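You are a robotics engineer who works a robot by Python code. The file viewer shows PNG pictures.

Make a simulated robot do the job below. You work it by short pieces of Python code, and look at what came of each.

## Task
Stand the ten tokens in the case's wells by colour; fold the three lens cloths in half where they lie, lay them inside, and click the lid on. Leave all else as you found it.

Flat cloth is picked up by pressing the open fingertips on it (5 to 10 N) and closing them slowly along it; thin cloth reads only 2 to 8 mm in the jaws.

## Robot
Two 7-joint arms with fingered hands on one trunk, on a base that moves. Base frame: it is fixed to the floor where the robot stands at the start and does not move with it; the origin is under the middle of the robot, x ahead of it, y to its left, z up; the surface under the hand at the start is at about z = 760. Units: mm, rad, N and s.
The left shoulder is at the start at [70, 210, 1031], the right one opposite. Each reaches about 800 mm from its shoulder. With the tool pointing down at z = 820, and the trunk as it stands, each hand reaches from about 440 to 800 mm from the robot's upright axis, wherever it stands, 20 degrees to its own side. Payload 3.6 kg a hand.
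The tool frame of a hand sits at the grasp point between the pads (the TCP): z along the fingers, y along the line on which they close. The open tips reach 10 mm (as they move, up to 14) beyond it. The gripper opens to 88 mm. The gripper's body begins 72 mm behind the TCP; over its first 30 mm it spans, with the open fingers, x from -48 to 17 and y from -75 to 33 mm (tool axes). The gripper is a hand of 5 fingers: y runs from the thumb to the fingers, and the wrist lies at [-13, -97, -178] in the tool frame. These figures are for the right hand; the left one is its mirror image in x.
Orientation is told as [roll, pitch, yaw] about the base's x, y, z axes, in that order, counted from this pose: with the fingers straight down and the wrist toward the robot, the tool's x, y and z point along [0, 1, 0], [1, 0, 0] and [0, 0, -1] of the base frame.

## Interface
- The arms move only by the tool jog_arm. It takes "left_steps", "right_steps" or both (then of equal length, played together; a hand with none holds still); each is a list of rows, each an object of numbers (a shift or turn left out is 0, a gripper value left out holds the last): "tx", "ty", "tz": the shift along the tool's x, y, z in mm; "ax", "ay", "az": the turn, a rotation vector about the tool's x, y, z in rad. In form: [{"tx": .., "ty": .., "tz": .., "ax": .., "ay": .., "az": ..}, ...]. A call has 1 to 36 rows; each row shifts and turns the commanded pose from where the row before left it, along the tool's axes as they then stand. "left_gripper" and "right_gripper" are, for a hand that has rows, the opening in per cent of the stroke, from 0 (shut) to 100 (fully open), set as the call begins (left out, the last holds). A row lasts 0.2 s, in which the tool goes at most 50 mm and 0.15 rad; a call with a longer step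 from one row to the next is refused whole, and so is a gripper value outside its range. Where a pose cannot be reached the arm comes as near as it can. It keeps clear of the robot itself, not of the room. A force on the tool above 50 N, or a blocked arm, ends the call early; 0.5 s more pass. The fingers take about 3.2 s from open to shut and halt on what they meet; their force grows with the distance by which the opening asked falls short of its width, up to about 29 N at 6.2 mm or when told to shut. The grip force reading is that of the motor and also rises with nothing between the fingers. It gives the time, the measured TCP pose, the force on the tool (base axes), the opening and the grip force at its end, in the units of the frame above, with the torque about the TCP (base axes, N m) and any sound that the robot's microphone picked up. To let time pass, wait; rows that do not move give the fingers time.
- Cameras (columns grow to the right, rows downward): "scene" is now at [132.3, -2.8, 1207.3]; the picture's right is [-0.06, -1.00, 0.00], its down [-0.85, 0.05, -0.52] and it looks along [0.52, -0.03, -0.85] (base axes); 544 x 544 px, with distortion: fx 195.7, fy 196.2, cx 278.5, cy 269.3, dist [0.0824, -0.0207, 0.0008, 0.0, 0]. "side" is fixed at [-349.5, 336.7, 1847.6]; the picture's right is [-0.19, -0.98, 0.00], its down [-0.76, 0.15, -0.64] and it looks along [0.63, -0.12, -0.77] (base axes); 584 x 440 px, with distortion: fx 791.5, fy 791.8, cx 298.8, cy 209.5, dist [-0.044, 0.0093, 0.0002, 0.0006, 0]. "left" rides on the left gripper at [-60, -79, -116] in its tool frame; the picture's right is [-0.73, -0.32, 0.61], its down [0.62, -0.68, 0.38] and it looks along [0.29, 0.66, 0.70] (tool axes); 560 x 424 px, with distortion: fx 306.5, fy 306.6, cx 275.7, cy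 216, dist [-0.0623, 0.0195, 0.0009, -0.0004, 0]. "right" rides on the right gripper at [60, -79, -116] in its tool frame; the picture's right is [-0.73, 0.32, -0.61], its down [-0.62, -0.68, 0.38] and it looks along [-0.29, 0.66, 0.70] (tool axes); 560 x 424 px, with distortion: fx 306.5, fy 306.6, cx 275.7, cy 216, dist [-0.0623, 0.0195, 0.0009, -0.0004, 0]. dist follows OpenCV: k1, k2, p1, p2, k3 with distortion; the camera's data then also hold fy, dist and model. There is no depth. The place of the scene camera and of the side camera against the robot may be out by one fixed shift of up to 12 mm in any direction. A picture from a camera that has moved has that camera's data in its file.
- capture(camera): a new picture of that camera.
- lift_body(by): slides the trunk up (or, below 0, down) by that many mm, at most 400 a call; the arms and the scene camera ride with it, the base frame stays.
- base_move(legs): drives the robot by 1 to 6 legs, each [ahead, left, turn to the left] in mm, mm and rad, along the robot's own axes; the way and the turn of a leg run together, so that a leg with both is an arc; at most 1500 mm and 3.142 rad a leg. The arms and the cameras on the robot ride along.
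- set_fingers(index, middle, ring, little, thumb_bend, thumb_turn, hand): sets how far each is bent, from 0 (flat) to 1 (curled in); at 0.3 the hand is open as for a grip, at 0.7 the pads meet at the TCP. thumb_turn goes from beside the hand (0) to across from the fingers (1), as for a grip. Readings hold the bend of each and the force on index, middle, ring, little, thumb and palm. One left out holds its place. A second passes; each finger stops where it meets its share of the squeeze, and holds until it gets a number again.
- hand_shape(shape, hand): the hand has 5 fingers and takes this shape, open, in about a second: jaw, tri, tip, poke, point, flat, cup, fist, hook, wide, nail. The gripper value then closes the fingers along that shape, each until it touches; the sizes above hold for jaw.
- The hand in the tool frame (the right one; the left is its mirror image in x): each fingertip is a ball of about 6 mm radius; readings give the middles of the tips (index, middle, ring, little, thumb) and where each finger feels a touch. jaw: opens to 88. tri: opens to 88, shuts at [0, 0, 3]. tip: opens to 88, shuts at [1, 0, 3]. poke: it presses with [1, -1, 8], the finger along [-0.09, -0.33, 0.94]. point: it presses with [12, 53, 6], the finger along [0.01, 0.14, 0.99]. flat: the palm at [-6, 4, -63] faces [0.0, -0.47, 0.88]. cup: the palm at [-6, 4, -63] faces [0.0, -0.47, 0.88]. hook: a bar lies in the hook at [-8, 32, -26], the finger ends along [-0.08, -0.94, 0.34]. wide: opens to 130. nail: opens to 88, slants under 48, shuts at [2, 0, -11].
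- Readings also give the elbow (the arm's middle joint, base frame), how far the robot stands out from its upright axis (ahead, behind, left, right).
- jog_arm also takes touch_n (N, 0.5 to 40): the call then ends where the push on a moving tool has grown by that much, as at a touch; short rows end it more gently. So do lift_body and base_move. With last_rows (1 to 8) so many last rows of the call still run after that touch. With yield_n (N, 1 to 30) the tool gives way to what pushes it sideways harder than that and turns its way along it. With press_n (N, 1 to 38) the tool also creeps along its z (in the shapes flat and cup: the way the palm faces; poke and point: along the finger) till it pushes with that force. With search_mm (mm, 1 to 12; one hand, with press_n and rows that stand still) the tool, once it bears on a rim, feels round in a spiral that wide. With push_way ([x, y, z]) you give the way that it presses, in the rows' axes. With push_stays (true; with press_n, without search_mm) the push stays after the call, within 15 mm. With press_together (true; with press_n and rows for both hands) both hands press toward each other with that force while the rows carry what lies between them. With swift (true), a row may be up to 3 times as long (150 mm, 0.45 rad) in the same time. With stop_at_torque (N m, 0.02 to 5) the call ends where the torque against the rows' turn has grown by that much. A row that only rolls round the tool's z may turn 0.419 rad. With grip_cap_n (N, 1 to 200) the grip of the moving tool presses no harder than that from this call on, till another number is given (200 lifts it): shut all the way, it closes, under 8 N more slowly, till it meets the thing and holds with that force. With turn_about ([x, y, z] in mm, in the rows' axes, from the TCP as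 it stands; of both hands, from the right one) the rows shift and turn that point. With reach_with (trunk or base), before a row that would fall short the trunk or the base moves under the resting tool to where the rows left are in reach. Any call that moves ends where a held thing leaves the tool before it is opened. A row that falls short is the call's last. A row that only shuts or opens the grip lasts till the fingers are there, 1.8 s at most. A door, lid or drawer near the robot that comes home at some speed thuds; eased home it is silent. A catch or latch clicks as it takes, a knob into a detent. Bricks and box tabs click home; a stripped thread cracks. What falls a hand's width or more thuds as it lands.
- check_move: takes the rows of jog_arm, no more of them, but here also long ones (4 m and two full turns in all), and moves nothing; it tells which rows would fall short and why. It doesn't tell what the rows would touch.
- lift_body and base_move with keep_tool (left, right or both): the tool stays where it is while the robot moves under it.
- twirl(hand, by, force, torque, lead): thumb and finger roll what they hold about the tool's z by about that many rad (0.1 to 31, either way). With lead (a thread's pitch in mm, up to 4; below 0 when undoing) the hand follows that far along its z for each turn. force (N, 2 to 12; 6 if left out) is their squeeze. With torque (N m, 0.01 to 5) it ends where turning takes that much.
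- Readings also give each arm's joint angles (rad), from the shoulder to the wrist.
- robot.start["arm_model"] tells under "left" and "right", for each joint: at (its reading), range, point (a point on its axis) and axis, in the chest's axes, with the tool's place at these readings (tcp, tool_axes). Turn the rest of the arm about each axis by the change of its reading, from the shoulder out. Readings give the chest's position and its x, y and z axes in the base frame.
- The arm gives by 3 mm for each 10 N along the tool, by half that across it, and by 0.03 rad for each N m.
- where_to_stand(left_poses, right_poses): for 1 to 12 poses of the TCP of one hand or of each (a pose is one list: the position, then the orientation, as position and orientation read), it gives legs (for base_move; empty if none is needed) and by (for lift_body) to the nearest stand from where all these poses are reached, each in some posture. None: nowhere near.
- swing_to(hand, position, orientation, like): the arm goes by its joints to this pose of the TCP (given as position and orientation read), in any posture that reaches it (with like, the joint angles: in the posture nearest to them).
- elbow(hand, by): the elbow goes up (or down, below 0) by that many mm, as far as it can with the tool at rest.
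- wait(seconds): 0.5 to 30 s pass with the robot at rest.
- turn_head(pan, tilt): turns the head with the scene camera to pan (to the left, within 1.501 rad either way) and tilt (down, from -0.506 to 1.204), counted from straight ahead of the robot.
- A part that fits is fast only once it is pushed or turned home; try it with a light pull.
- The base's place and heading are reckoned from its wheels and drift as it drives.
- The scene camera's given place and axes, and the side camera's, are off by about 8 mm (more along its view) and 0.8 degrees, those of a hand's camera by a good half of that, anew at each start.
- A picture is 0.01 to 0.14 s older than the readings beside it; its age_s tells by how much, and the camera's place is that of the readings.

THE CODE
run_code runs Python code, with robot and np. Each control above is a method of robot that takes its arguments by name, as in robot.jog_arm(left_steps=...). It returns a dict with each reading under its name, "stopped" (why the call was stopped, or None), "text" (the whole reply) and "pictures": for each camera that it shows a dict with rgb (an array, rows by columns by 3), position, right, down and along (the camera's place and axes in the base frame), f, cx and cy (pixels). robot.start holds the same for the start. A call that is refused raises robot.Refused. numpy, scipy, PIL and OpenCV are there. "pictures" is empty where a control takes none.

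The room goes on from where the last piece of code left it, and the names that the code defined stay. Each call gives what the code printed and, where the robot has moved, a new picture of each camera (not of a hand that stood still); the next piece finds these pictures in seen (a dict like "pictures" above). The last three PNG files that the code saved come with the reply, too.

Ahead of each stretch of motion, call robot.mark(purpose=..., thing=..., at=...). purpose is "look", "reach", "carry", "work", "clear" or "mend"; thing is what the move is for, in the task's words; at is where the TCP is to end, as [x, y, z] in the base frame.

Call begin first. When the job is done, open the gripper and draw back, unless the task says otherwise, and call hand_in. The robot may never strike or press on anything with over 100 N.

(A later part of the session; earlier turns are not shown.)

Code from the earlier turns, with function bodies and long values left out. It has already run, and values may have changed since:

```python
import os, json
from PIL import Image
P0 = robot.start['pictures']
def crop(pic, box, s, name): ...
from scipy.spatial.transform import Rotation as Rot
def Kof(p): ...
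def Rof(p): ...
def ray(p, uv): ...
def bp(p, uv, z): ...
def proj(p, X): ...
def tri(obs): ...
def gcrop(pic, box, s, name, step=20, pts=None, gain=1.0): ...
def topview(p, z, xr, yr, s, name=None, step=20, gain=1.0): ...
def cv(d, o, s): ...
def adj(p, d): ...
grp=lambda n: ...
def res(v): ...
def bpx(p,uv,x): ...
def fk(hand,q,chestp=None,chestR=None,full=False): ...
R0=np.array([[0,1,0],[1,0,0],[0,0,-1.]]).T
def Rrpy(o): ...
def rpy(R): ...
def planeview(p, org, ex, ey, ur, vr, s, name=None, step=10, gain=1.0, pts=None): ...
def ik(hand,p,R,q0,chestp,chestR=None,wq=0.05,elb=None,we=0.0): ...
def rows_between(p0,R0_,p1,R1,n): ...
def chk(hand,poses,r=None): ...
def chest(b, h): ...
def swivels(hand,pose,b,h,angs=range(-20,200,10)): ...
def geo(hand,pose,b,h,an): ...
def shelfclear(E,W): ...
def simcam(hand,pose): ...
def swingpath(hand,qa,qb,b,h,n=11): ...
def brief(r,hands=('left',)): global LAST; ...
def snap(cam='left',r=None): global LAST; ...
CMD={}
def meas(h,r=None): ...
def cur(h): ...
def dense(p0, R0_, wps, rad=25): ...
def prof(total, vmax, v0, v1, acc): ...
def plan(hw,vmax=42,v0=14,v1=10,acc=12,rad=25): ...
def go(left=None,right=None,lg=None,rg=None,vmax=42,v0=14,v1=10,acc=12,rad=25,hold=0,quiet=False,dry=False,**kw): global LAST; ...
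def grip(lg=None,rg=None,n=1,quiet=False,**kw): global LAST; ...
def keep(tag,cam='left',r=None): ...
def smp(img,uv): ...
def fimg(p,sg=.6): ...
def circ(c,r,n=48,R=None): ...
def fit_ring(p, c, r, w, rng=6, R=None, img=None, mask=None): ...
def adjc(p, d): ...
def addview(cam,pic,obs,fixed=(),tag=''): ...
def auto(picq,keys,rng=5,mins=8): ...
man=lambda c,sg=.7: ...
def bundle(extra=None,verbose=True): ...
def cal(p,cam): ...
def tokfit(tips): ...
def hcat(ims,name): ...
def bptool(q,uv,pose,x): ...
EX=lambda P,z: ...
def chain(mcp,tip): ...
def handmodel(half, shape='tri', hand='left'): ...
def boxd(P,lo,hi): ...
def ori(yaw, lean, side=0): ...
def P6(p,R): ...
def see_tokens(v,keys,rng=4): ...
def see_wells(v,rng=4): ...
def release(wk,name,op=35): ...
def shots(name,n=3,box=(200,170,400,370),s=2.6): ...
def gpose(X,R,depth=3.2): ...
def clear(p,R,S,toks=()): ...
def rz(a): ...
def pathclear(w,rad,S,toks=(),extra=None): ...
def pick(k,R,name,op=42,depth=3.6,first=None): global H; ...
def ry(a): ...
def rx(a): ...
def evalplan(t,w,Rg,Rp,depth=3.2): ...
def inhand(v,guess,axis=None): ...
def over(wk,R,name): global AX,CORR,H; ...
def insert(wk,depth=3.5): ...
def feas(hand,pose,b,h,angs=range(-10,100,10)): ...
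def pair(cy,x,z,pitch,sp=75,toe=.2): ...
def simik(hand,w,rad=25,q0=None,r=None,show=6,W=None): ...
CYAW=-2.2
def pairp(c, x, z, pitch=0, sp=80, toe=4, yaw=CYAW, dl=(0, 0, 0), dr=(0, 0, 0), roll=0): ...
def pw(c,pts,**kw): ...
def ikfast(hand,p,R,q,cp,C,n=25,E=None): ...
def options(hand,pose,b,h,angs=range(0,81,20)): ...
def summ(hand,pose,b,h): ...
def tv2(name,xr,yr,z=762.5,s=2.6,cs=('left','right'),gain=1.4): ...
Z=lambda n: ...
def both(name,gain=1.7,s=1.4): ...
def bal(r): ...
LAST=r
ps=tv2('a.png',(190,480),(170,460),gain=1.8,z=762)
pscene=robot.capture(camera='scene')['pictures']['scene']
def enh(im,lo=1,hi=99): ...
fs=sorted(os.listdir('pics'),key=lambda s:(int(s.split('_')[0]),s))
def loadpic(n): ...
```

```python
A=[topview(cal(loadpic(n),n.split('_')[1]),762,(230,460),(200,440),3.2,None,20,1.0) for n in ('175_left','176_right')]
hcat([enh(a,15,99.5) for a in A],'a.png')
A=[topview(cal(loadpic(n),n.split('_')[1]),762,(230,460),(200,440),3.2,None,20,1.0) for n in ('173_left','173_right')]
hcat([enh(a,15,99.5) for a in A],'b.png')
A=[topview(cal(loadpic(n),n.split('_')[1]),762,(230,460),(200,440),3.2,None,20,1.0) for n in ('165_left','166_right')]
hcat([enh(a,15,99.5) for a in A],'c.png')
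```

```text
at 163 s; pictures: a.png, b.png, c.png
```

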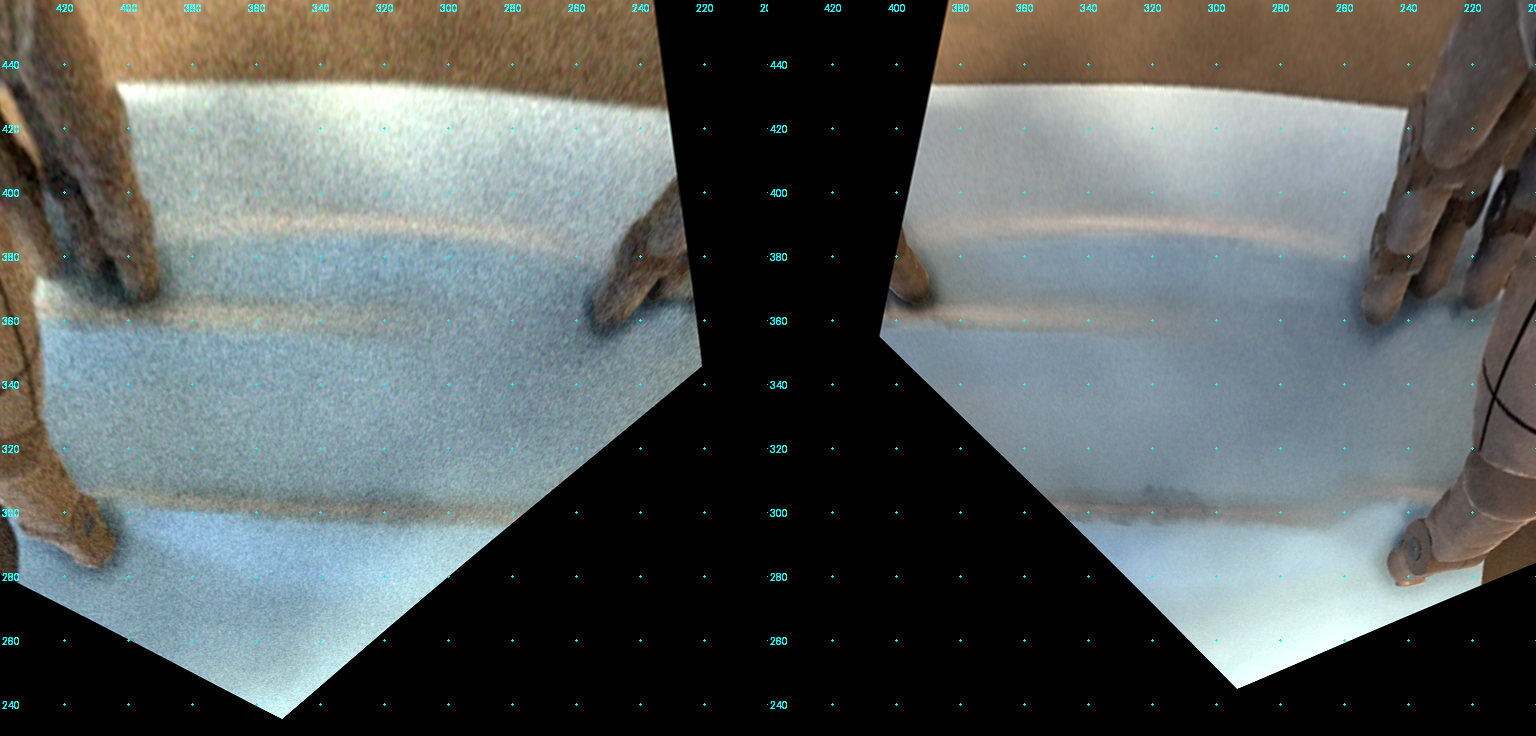

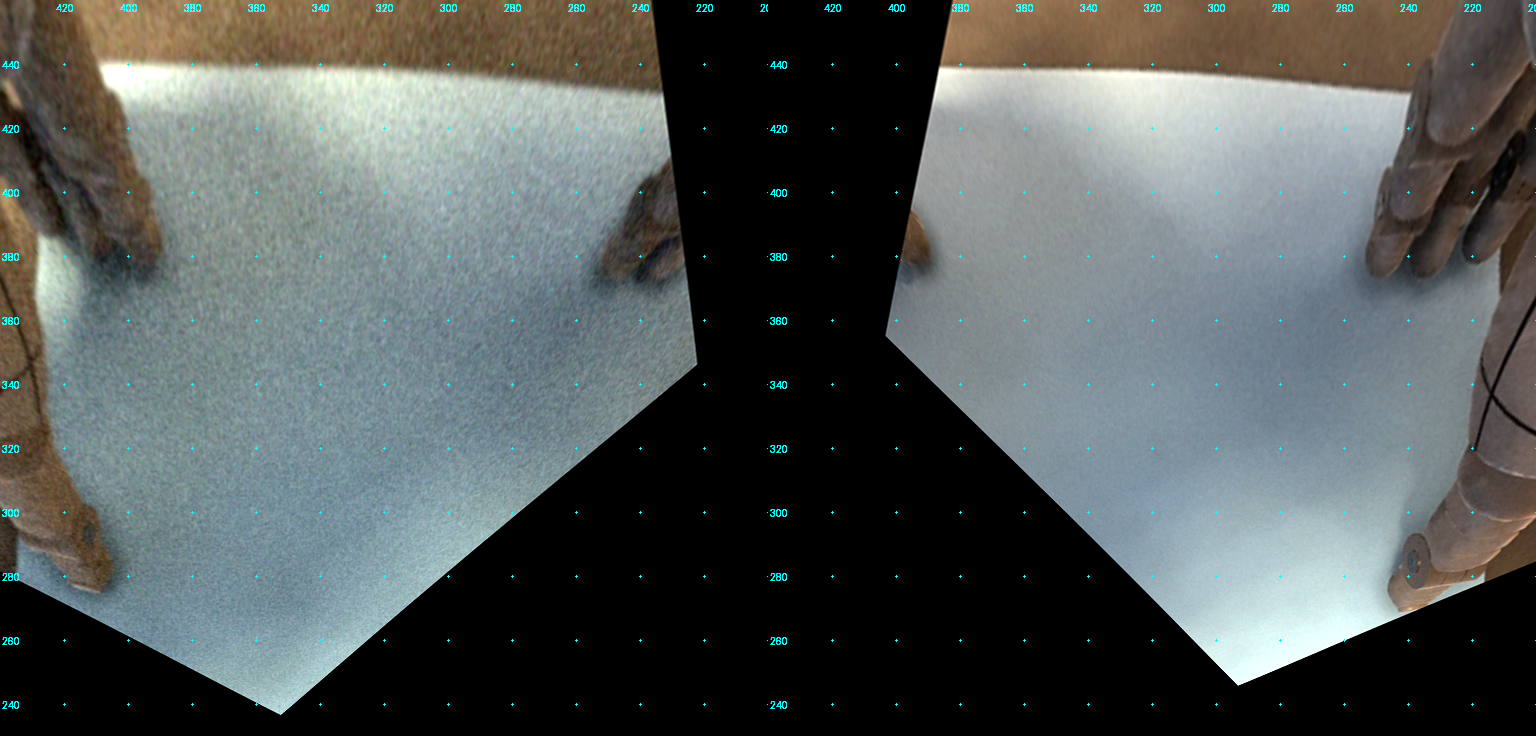

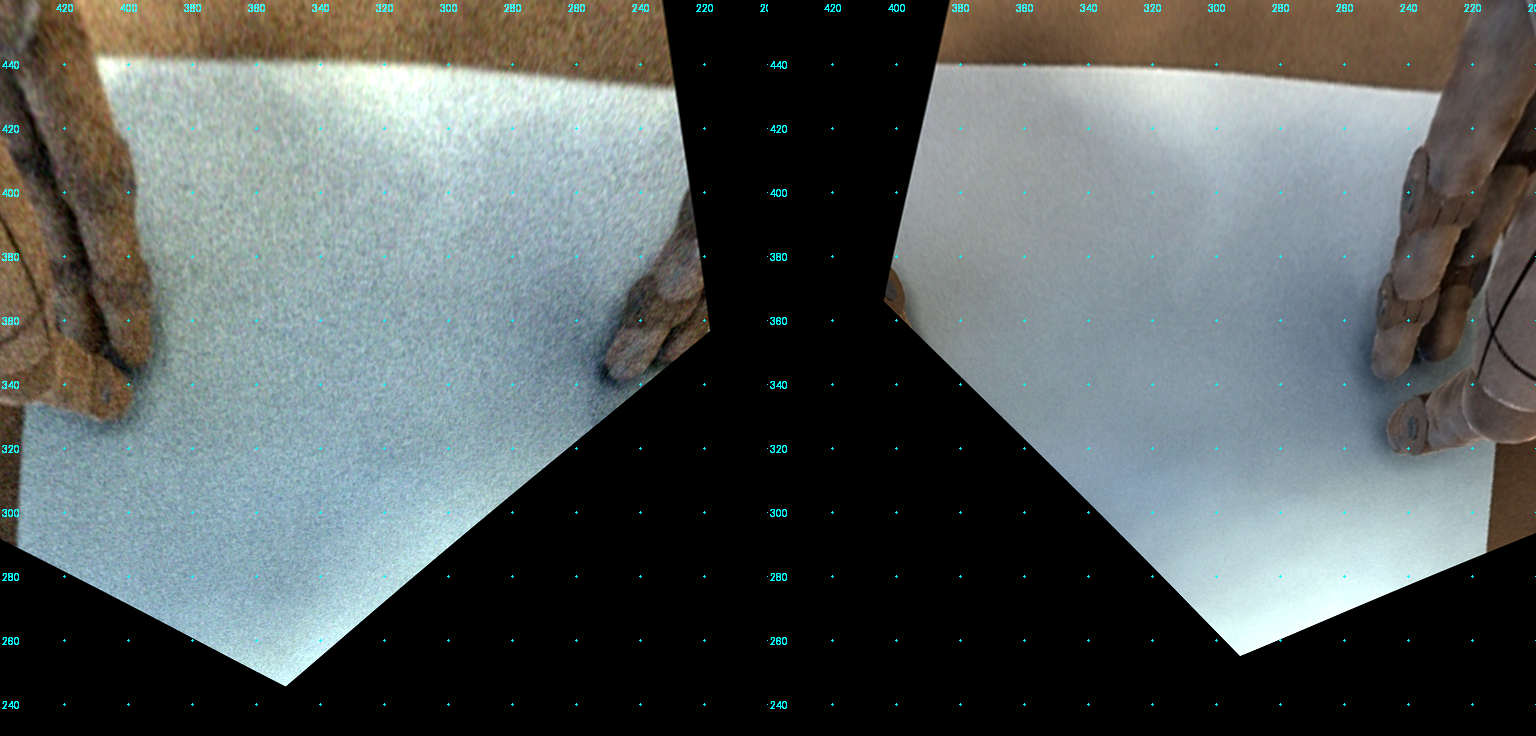

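```python
robot.mark(purpose='mend', thing='blue lens cloth', at=[321.,403.,770.])
CMD.clear(); pl_,Rl_=cur('left')
go(left=[P6(pl_+[3,0,27],Rl_)],vmax=12,v0=6,v1=8,quiet=True)
go(left=[P6([321.5,404,794],Rl_),P6([321.5,404,773],Rl_)],lg=64,vmax=7,v0=5,v1=4,acc=2,rad=8,quiet=True)
r=robot.jog_arm(left_steps=Z(5),right_steps=Z(5),press_n=7); LAST=r; bal(r)
r=robot.jog_arm(left_steps=[{'ax':-.001}]*10,right_steps=[{'ax':-.0005}]*10,left_gripper=100,right_gripper=100,press_n=7); LAST=r; bal(r); CMD.clear()
ps=tv2('a.png',(190,480),(170,460),gain=1.8,z=762); ps=both('b.png')
```

```text
left z 770.2 pitch -0.011 F [1.3 0.7 8.5] T [ 0.    0.35 -0.01] w 58.0 gf 0.1 tips [ 33.7   3.1  33.2   2.9  34.7  -0.2 -35.1   3.9] [0.0, 0.1, 0.0, 0.0, 0.0, 0.1]
right z 770.3 pitch -0.016 F [-1.9 -1.3  6.8] T [0.01 0.14 0.03] w 31.3 gf 0.1 tips [ 20.8   3.5  20.7   2.9  22.6   0.1 -23.1   2.4] [0.0, 0.1, 0.0, 0.0, 0.3, 0.1]
left z 768.2 pitch -0.024 F [-0.8  0.   7.3] T [0.01 0.1  0.01] w 87.8 gf 0.1 tips [ 49.1   2.6  50.9   2.8  50.1   1.9 -50.9   1.2] [0.0, 0.0, 0.1, 0.0, 0.5, 0.0]
right z 768.5 pitch -0.024 F [-1.3  1.9  6.1] T [ 0.01  0.15 -0.15] w 85.0 gf 0.1 tips [ 48.6   1.8  50.4   2.5  51.4   0.7 -51.3   0.8] [0.0, 0.0, 0.0, 0.1, 0.3, 0.0]
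at 170 s; pictures: scene, right, left, side, a.png, b.png
```

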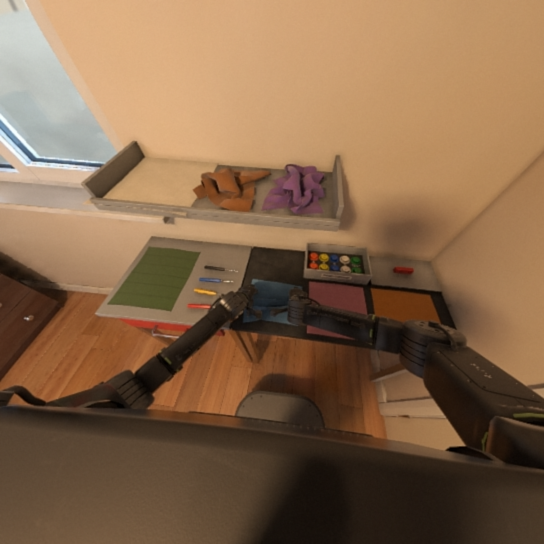

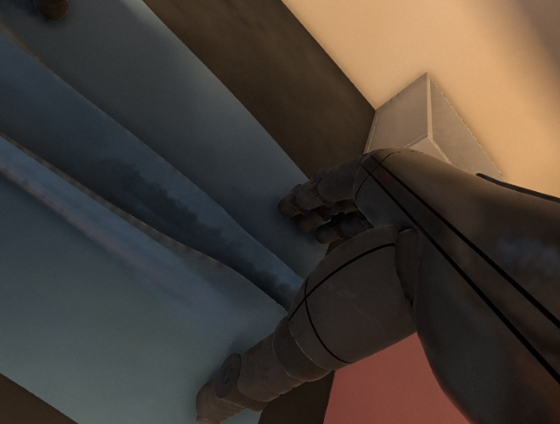

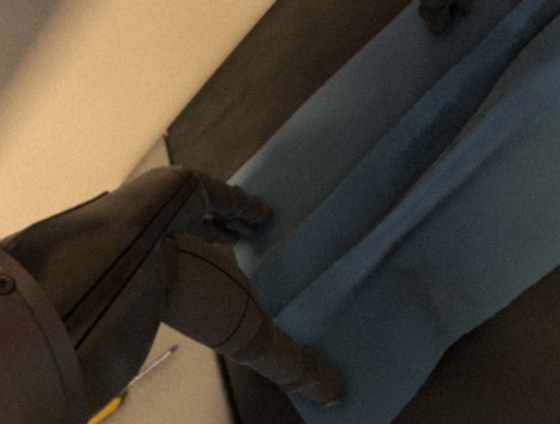

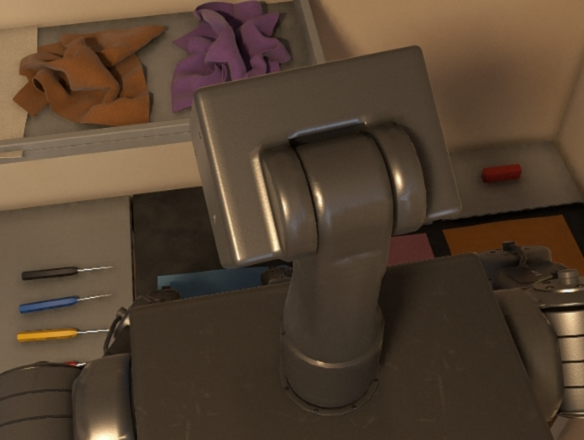

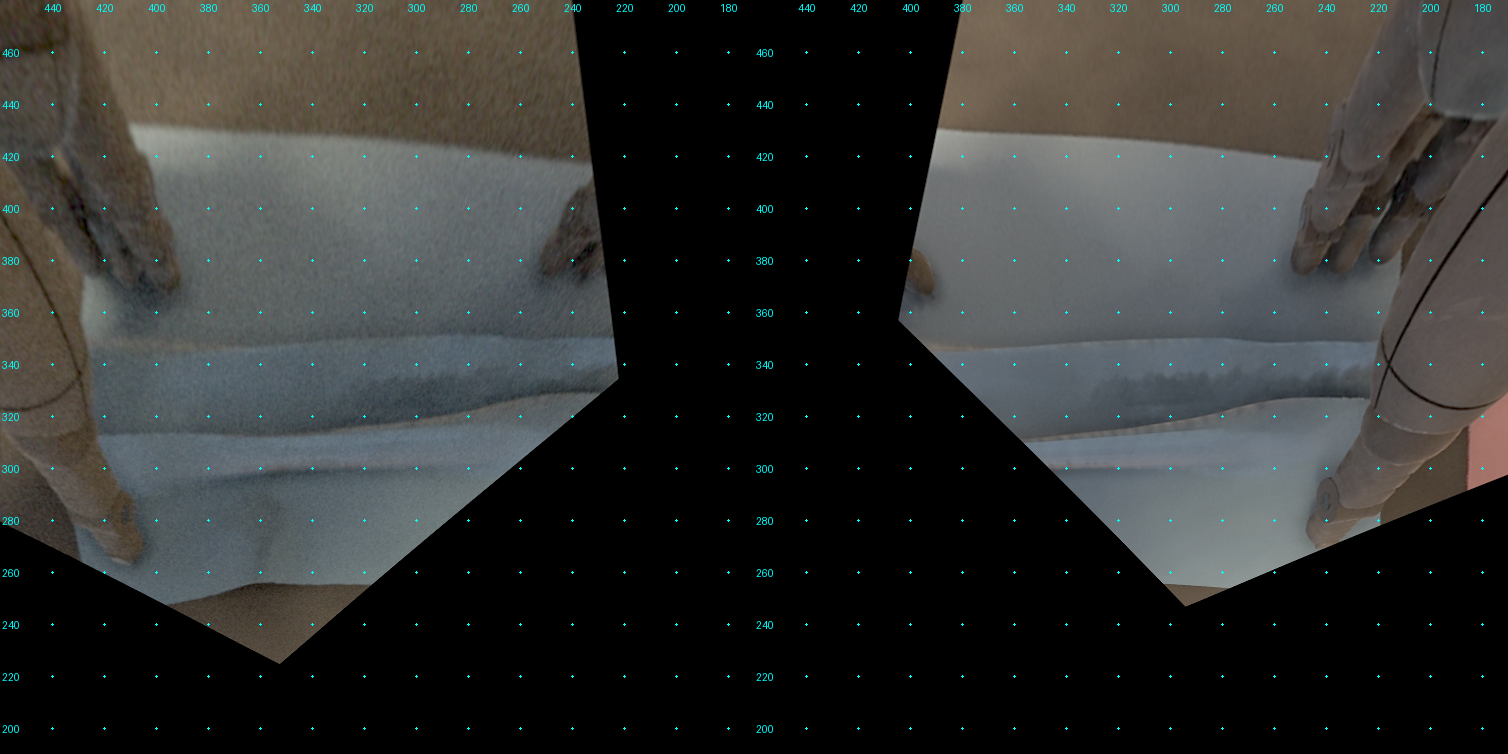

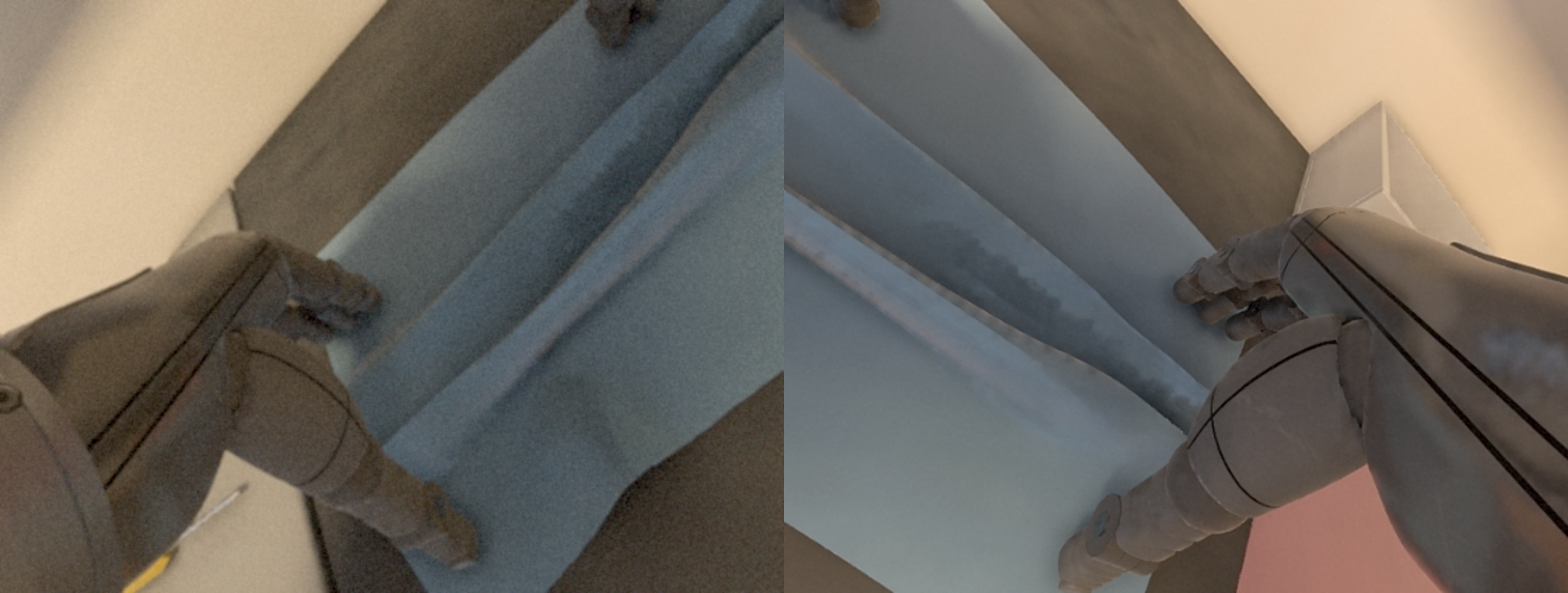

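```python
def worldrows(h,d,n,dpitch=0,npitch=2,about=None):
    # n rows that shift by d (base axes) after a tip about the tool's x
    R=meas(h)[1]; rows=[]
    for i in range(npitch if dpitch else 0):
        a=dpitch/npitch; t=np.zeros(3) if about is None else np.array(about)-Rot.from_rotvec([a,0,0]).apply(about)
        rows.append(dict(ax=a,tx=float(t[0]),ty=float(t[1]),tz=float(t[2]))); R=R@Rot.from_rotvec([a,0,0]).as_matrix()
    t=R.T@np.array(d,float)/n
    return rows+[dict(tx=float(t[0]),ty=float(t[1]),tz=float(t[2]))]*n
r=robot.jog_arm(left_steps=worldrows('left',[-20,.7,0],8,-.035,2,[0,-51,8]),right_steps=worldrows('right',[-32,1,0],8,-.035,2,[0,-51,8]),press_n=5); LAST=r; bal(r); print(r['left_position'],r['right_position'])
ps=tv2('a.png',(190,480),(170,460),gain=1.8,z=762); ps=both('b.png')
```

```text
left z 769.4 pitch -0.059 F [ 0.9 -0.4  1.9] T [0.04 0.15 0.02] w 85.7 gf 0.1 tips [ 49.1   2.6  49.9   3.2  50.1   1.9 -52.6   0.2] [0.0, 0.0, 0.0, 0.0, 0.3, 0.0]
right z 770.4 pitch -0.059 F [ 1.3 -0.9  5. ] T [0.01 0.3  0.04] w 77.8 gf 0.0 tips [ 48.6   1.8  50.1   3.   51.4   0.7 -48.2   1.1] [0.1, 0.1, 0.1, 0.0, 0.1, 0.1]
[300.5, 405.0, 769.4] [295.9, 243.4, 770.4]
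at 174 s; pictures: scene, right, left, side, a.png, b.png
```

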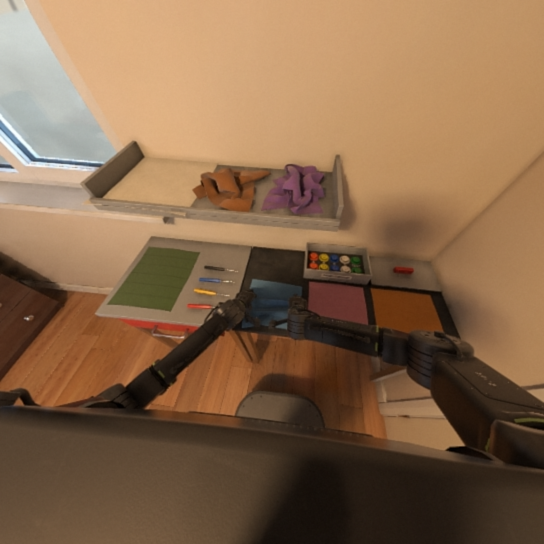

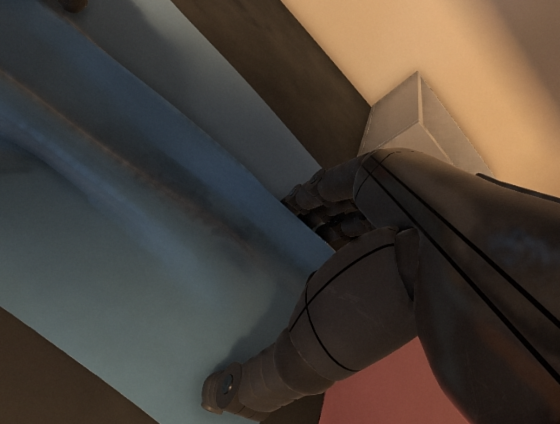

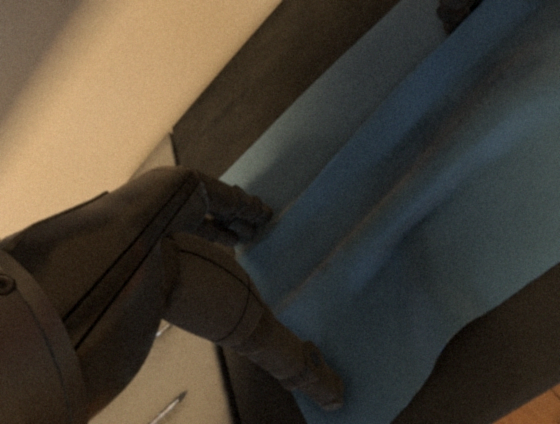

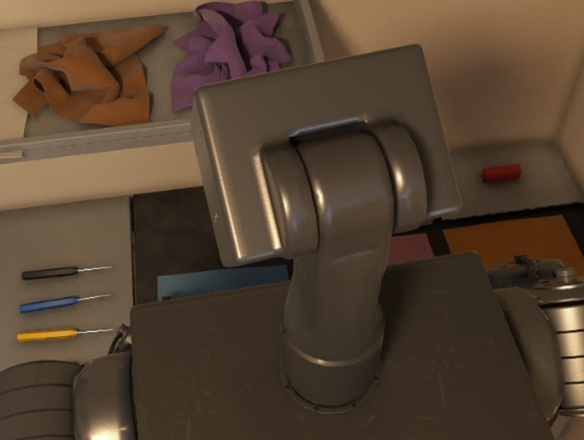

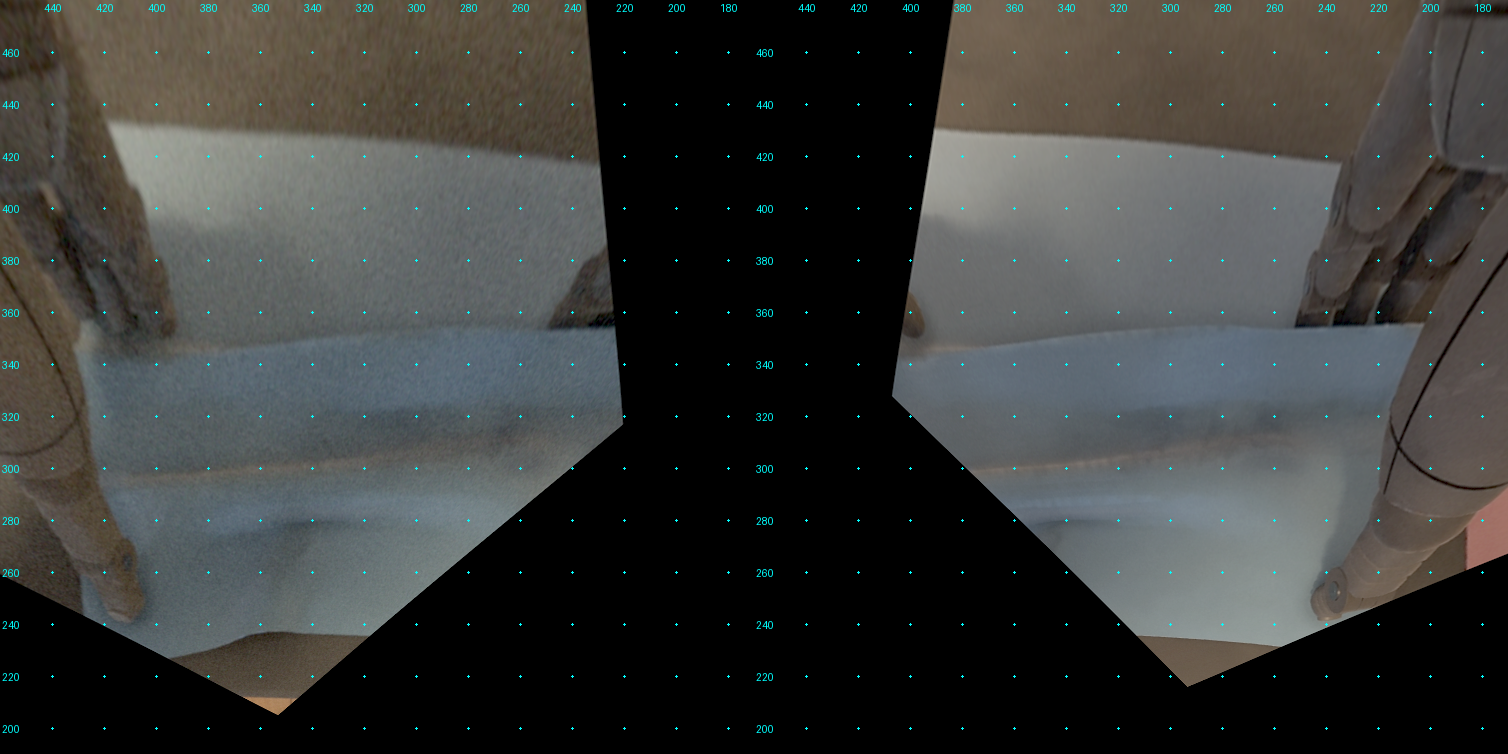

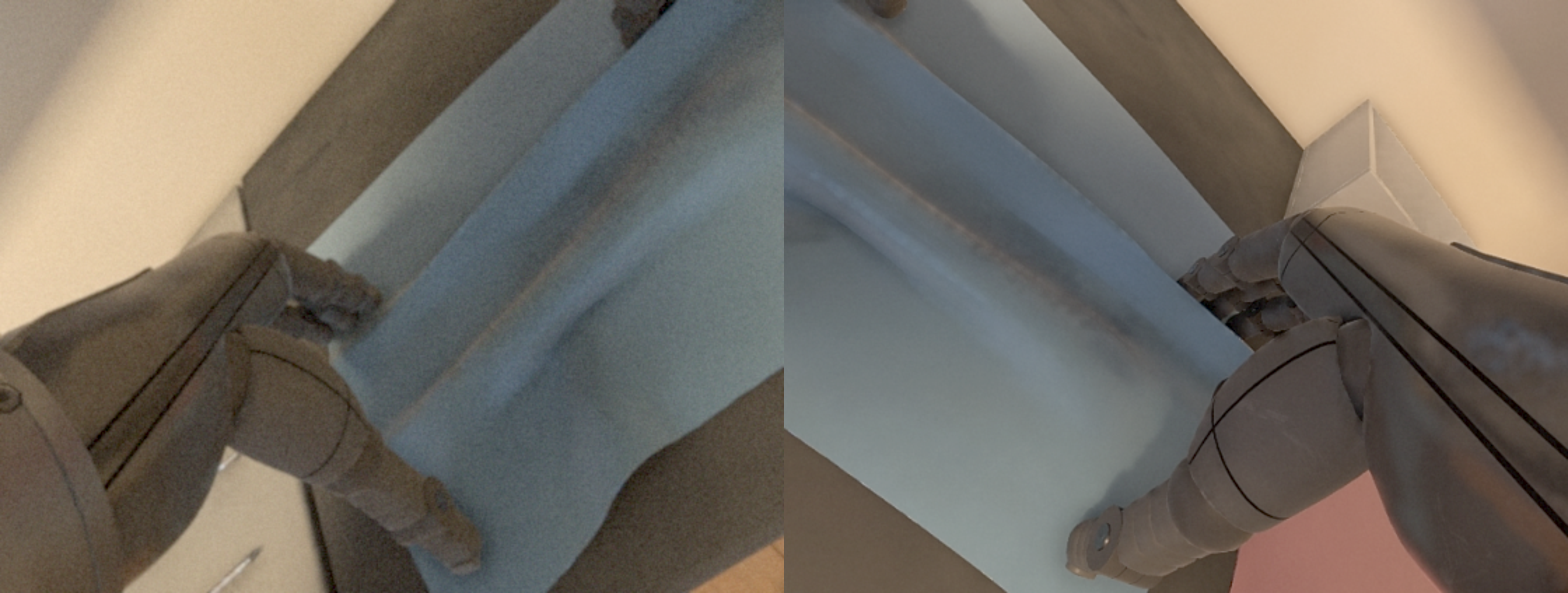

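```python
CMD.clear(); pl_,_=cur('left'); pr_,_=cur('right')
RLf=rz(CYAW)@ry(-1.2)@rz(-4)@R0; RRf=rz(CYAW)@ry(-1.2)@rz(4)@R0
go(left=[P6(pl_+[3,0,7],meas('left')[1]),P6([328,400,777],RLf),P6([334,399,772],RLf)],right=[P6(pr_+[4,0,8],meas('right')[1]),P6([320,246,778],RRf),P6([326,247,772],RRf)],vmax=14,v0=6,v1=4,rad=6,quiet=True)
r=robot.jog_arm(left_steps=Z(2)+worldrows('left',[20,-.7,0],9),right_steps=Z(2)+worldrows('right',[36,-1.3,0],9),press_n=4.5); LAST=r; bal(r); print(r['left_position'],r['right_position']); CMD.clear()
ps=tv2('a.png',(190,480),(170,460),gain=1.8,z=762); ps=both('b.png')
pscene=robot.capture(camera='scene')['pictures']['scene']
gcrop(pscene,(220,260,340,350),10,'c.png',10,gain=1.6)
```

```text
left z 770.2 pitch 0.014 F [-2.2 -0.4  4.3] T [ 0.01 -0.16  0.04] w 87.8 gf 0.1 tips [ 49.1   2.6  51.2   2.6  50.1   1.9 -50.2   0.7] [0.0, 0.0, 0.0, 0.0, 0.1, 0.0]
right z 770.3 pitch 0.012 F [-2.9  0.3  3. ] T [ 0.01 -0.27  0.03] w 85.3 gf 0.0 tips [ 48.6   1.8  49.8   3.5  51.4   0.7 -49.6   0.4] [0.0, 0.0, 0.0, 0.1, 0.1, 0.0]
[352.8, 398.8, 770.2] [361.3, 245.9, 770.3]
at 180 s; pictures: scene, right, left, side, a.png, b.png, c.png
```

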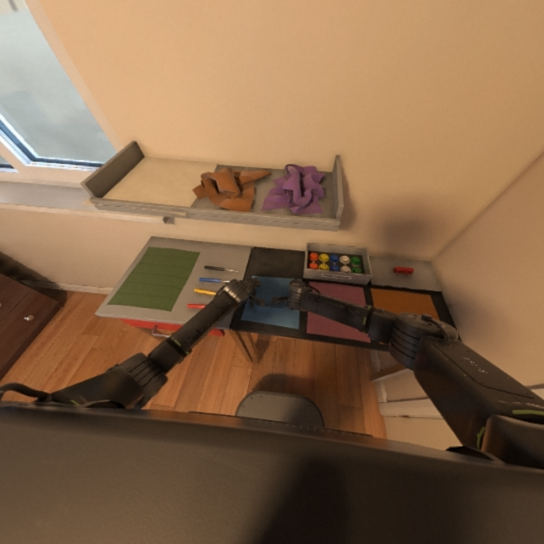

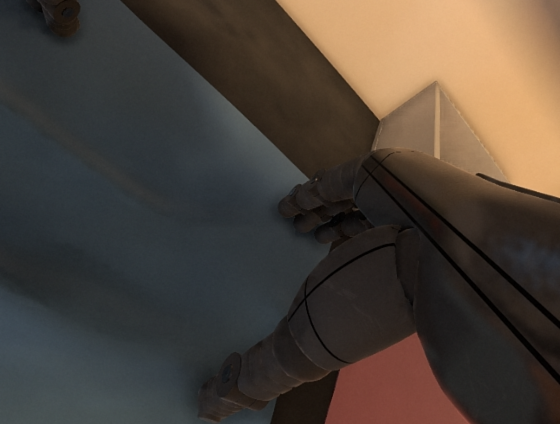

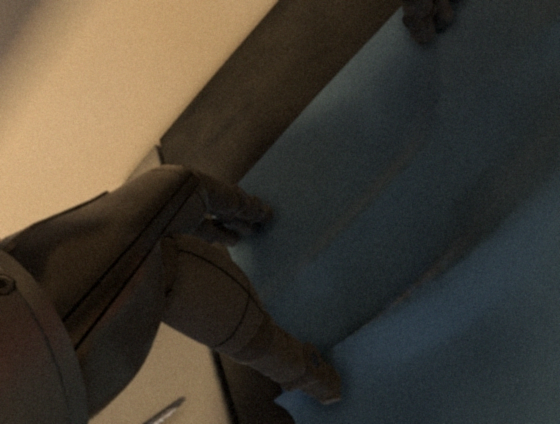

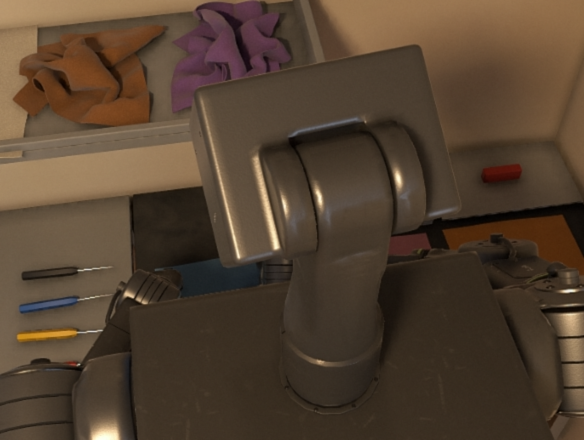

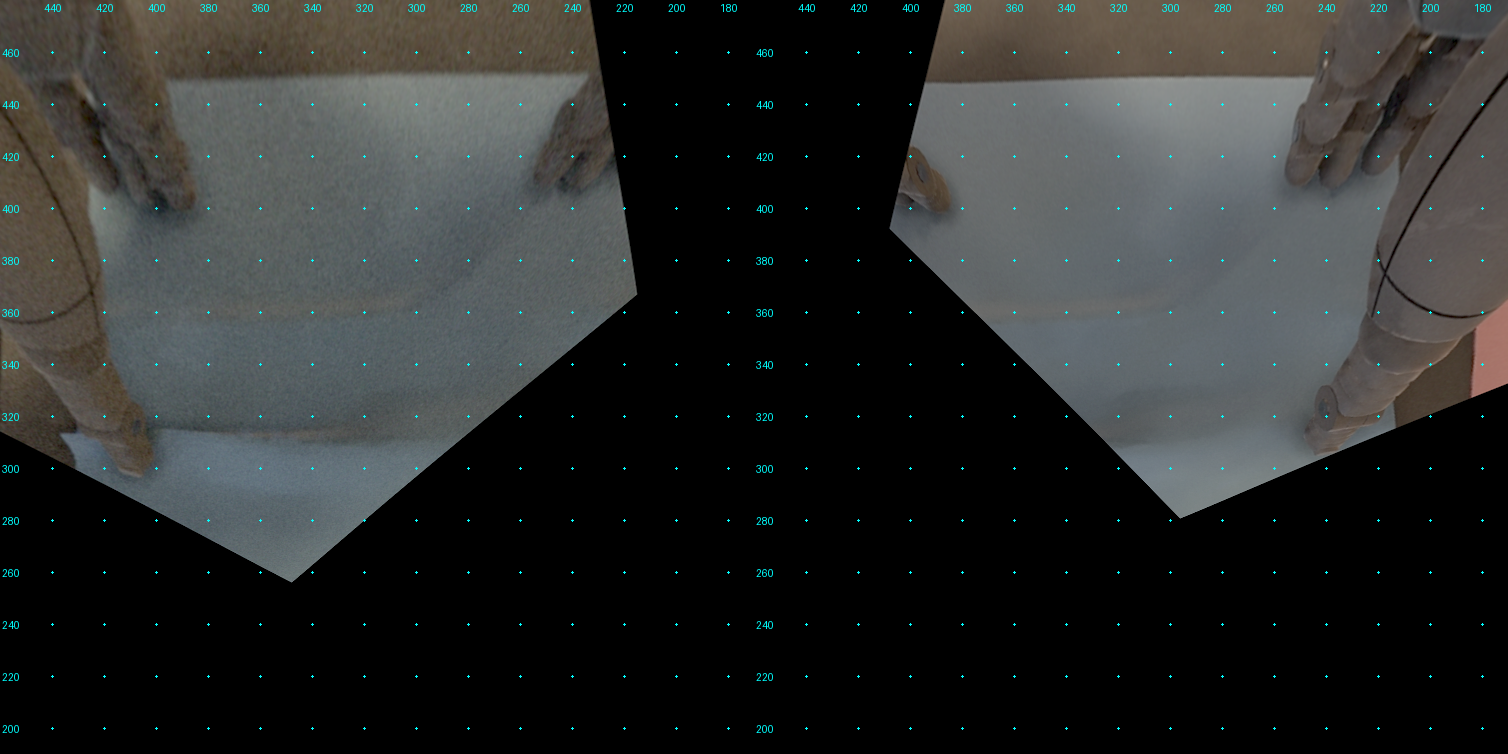

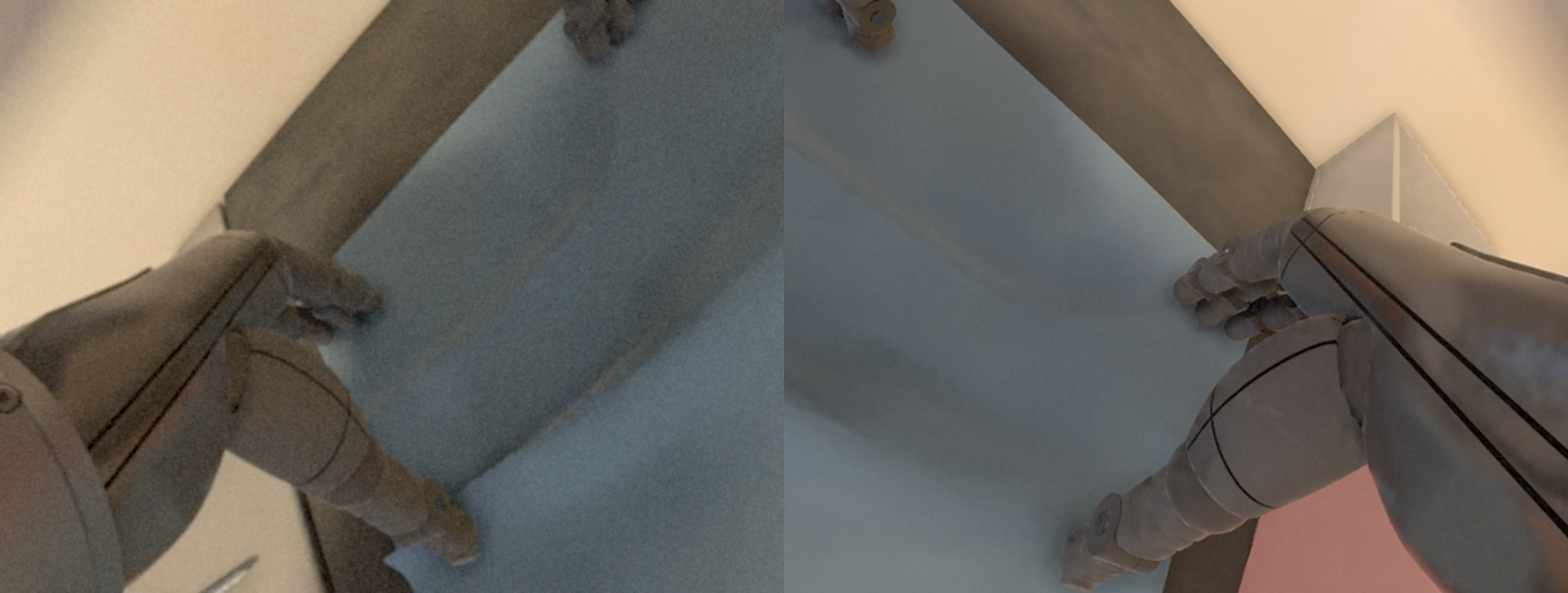

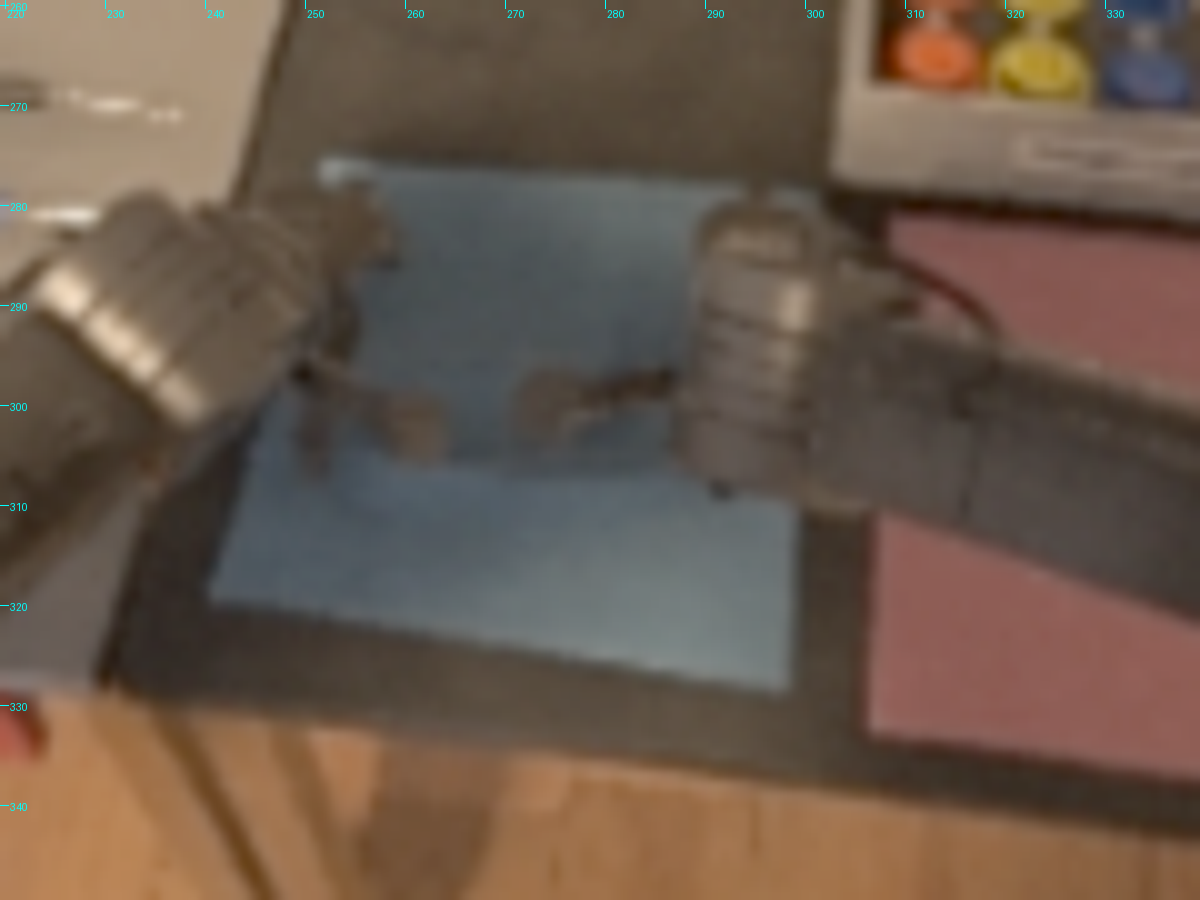

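```python
r=robot.jog_arm(left_steps=worldrows('left',[-24,.5,0],8,-.075,3,[0,-51,8]),press_n=4); LAST=r; bal(r); print(r['left_position']); CMD.clear()
ps=tv2('a.png',(190,480),(170,460),gain=1.8,z=762)
pscene=robot.capture(camera='scene')['pictures']['scene']
topview(cal(pscene,'scene'),762,(180,480),(-100,480),2.4,'b.png',20,1.5)
```

```text
left z 768.9 pitch -0.049 F [0.8 0.  3.4] T [0.01 0.16 0.  ] w 81.4 gf 0.0 tips [ 49.1   2.6  49.8   3.   50.1   1.9 -50.2   0.7] [0.0, 0.0, 0.0, 0.0, 0.5, 0.0]
right z 770.3 pitch 0.012 F [-1.5  0.7  3. ] T [-0.05 -0.23 -0.01] w 85.3 gf 0.1 tips [ 48.6   1.8  49.8   3.5  51.4   0.7 -49.6   0.4] [0.0, 0.0, 0.0, 0.1, 0.0, 0.0]
[329.3, 398.8, 768.9]
at 183 s; pictures: scene, left, side, a.png, b.png
```

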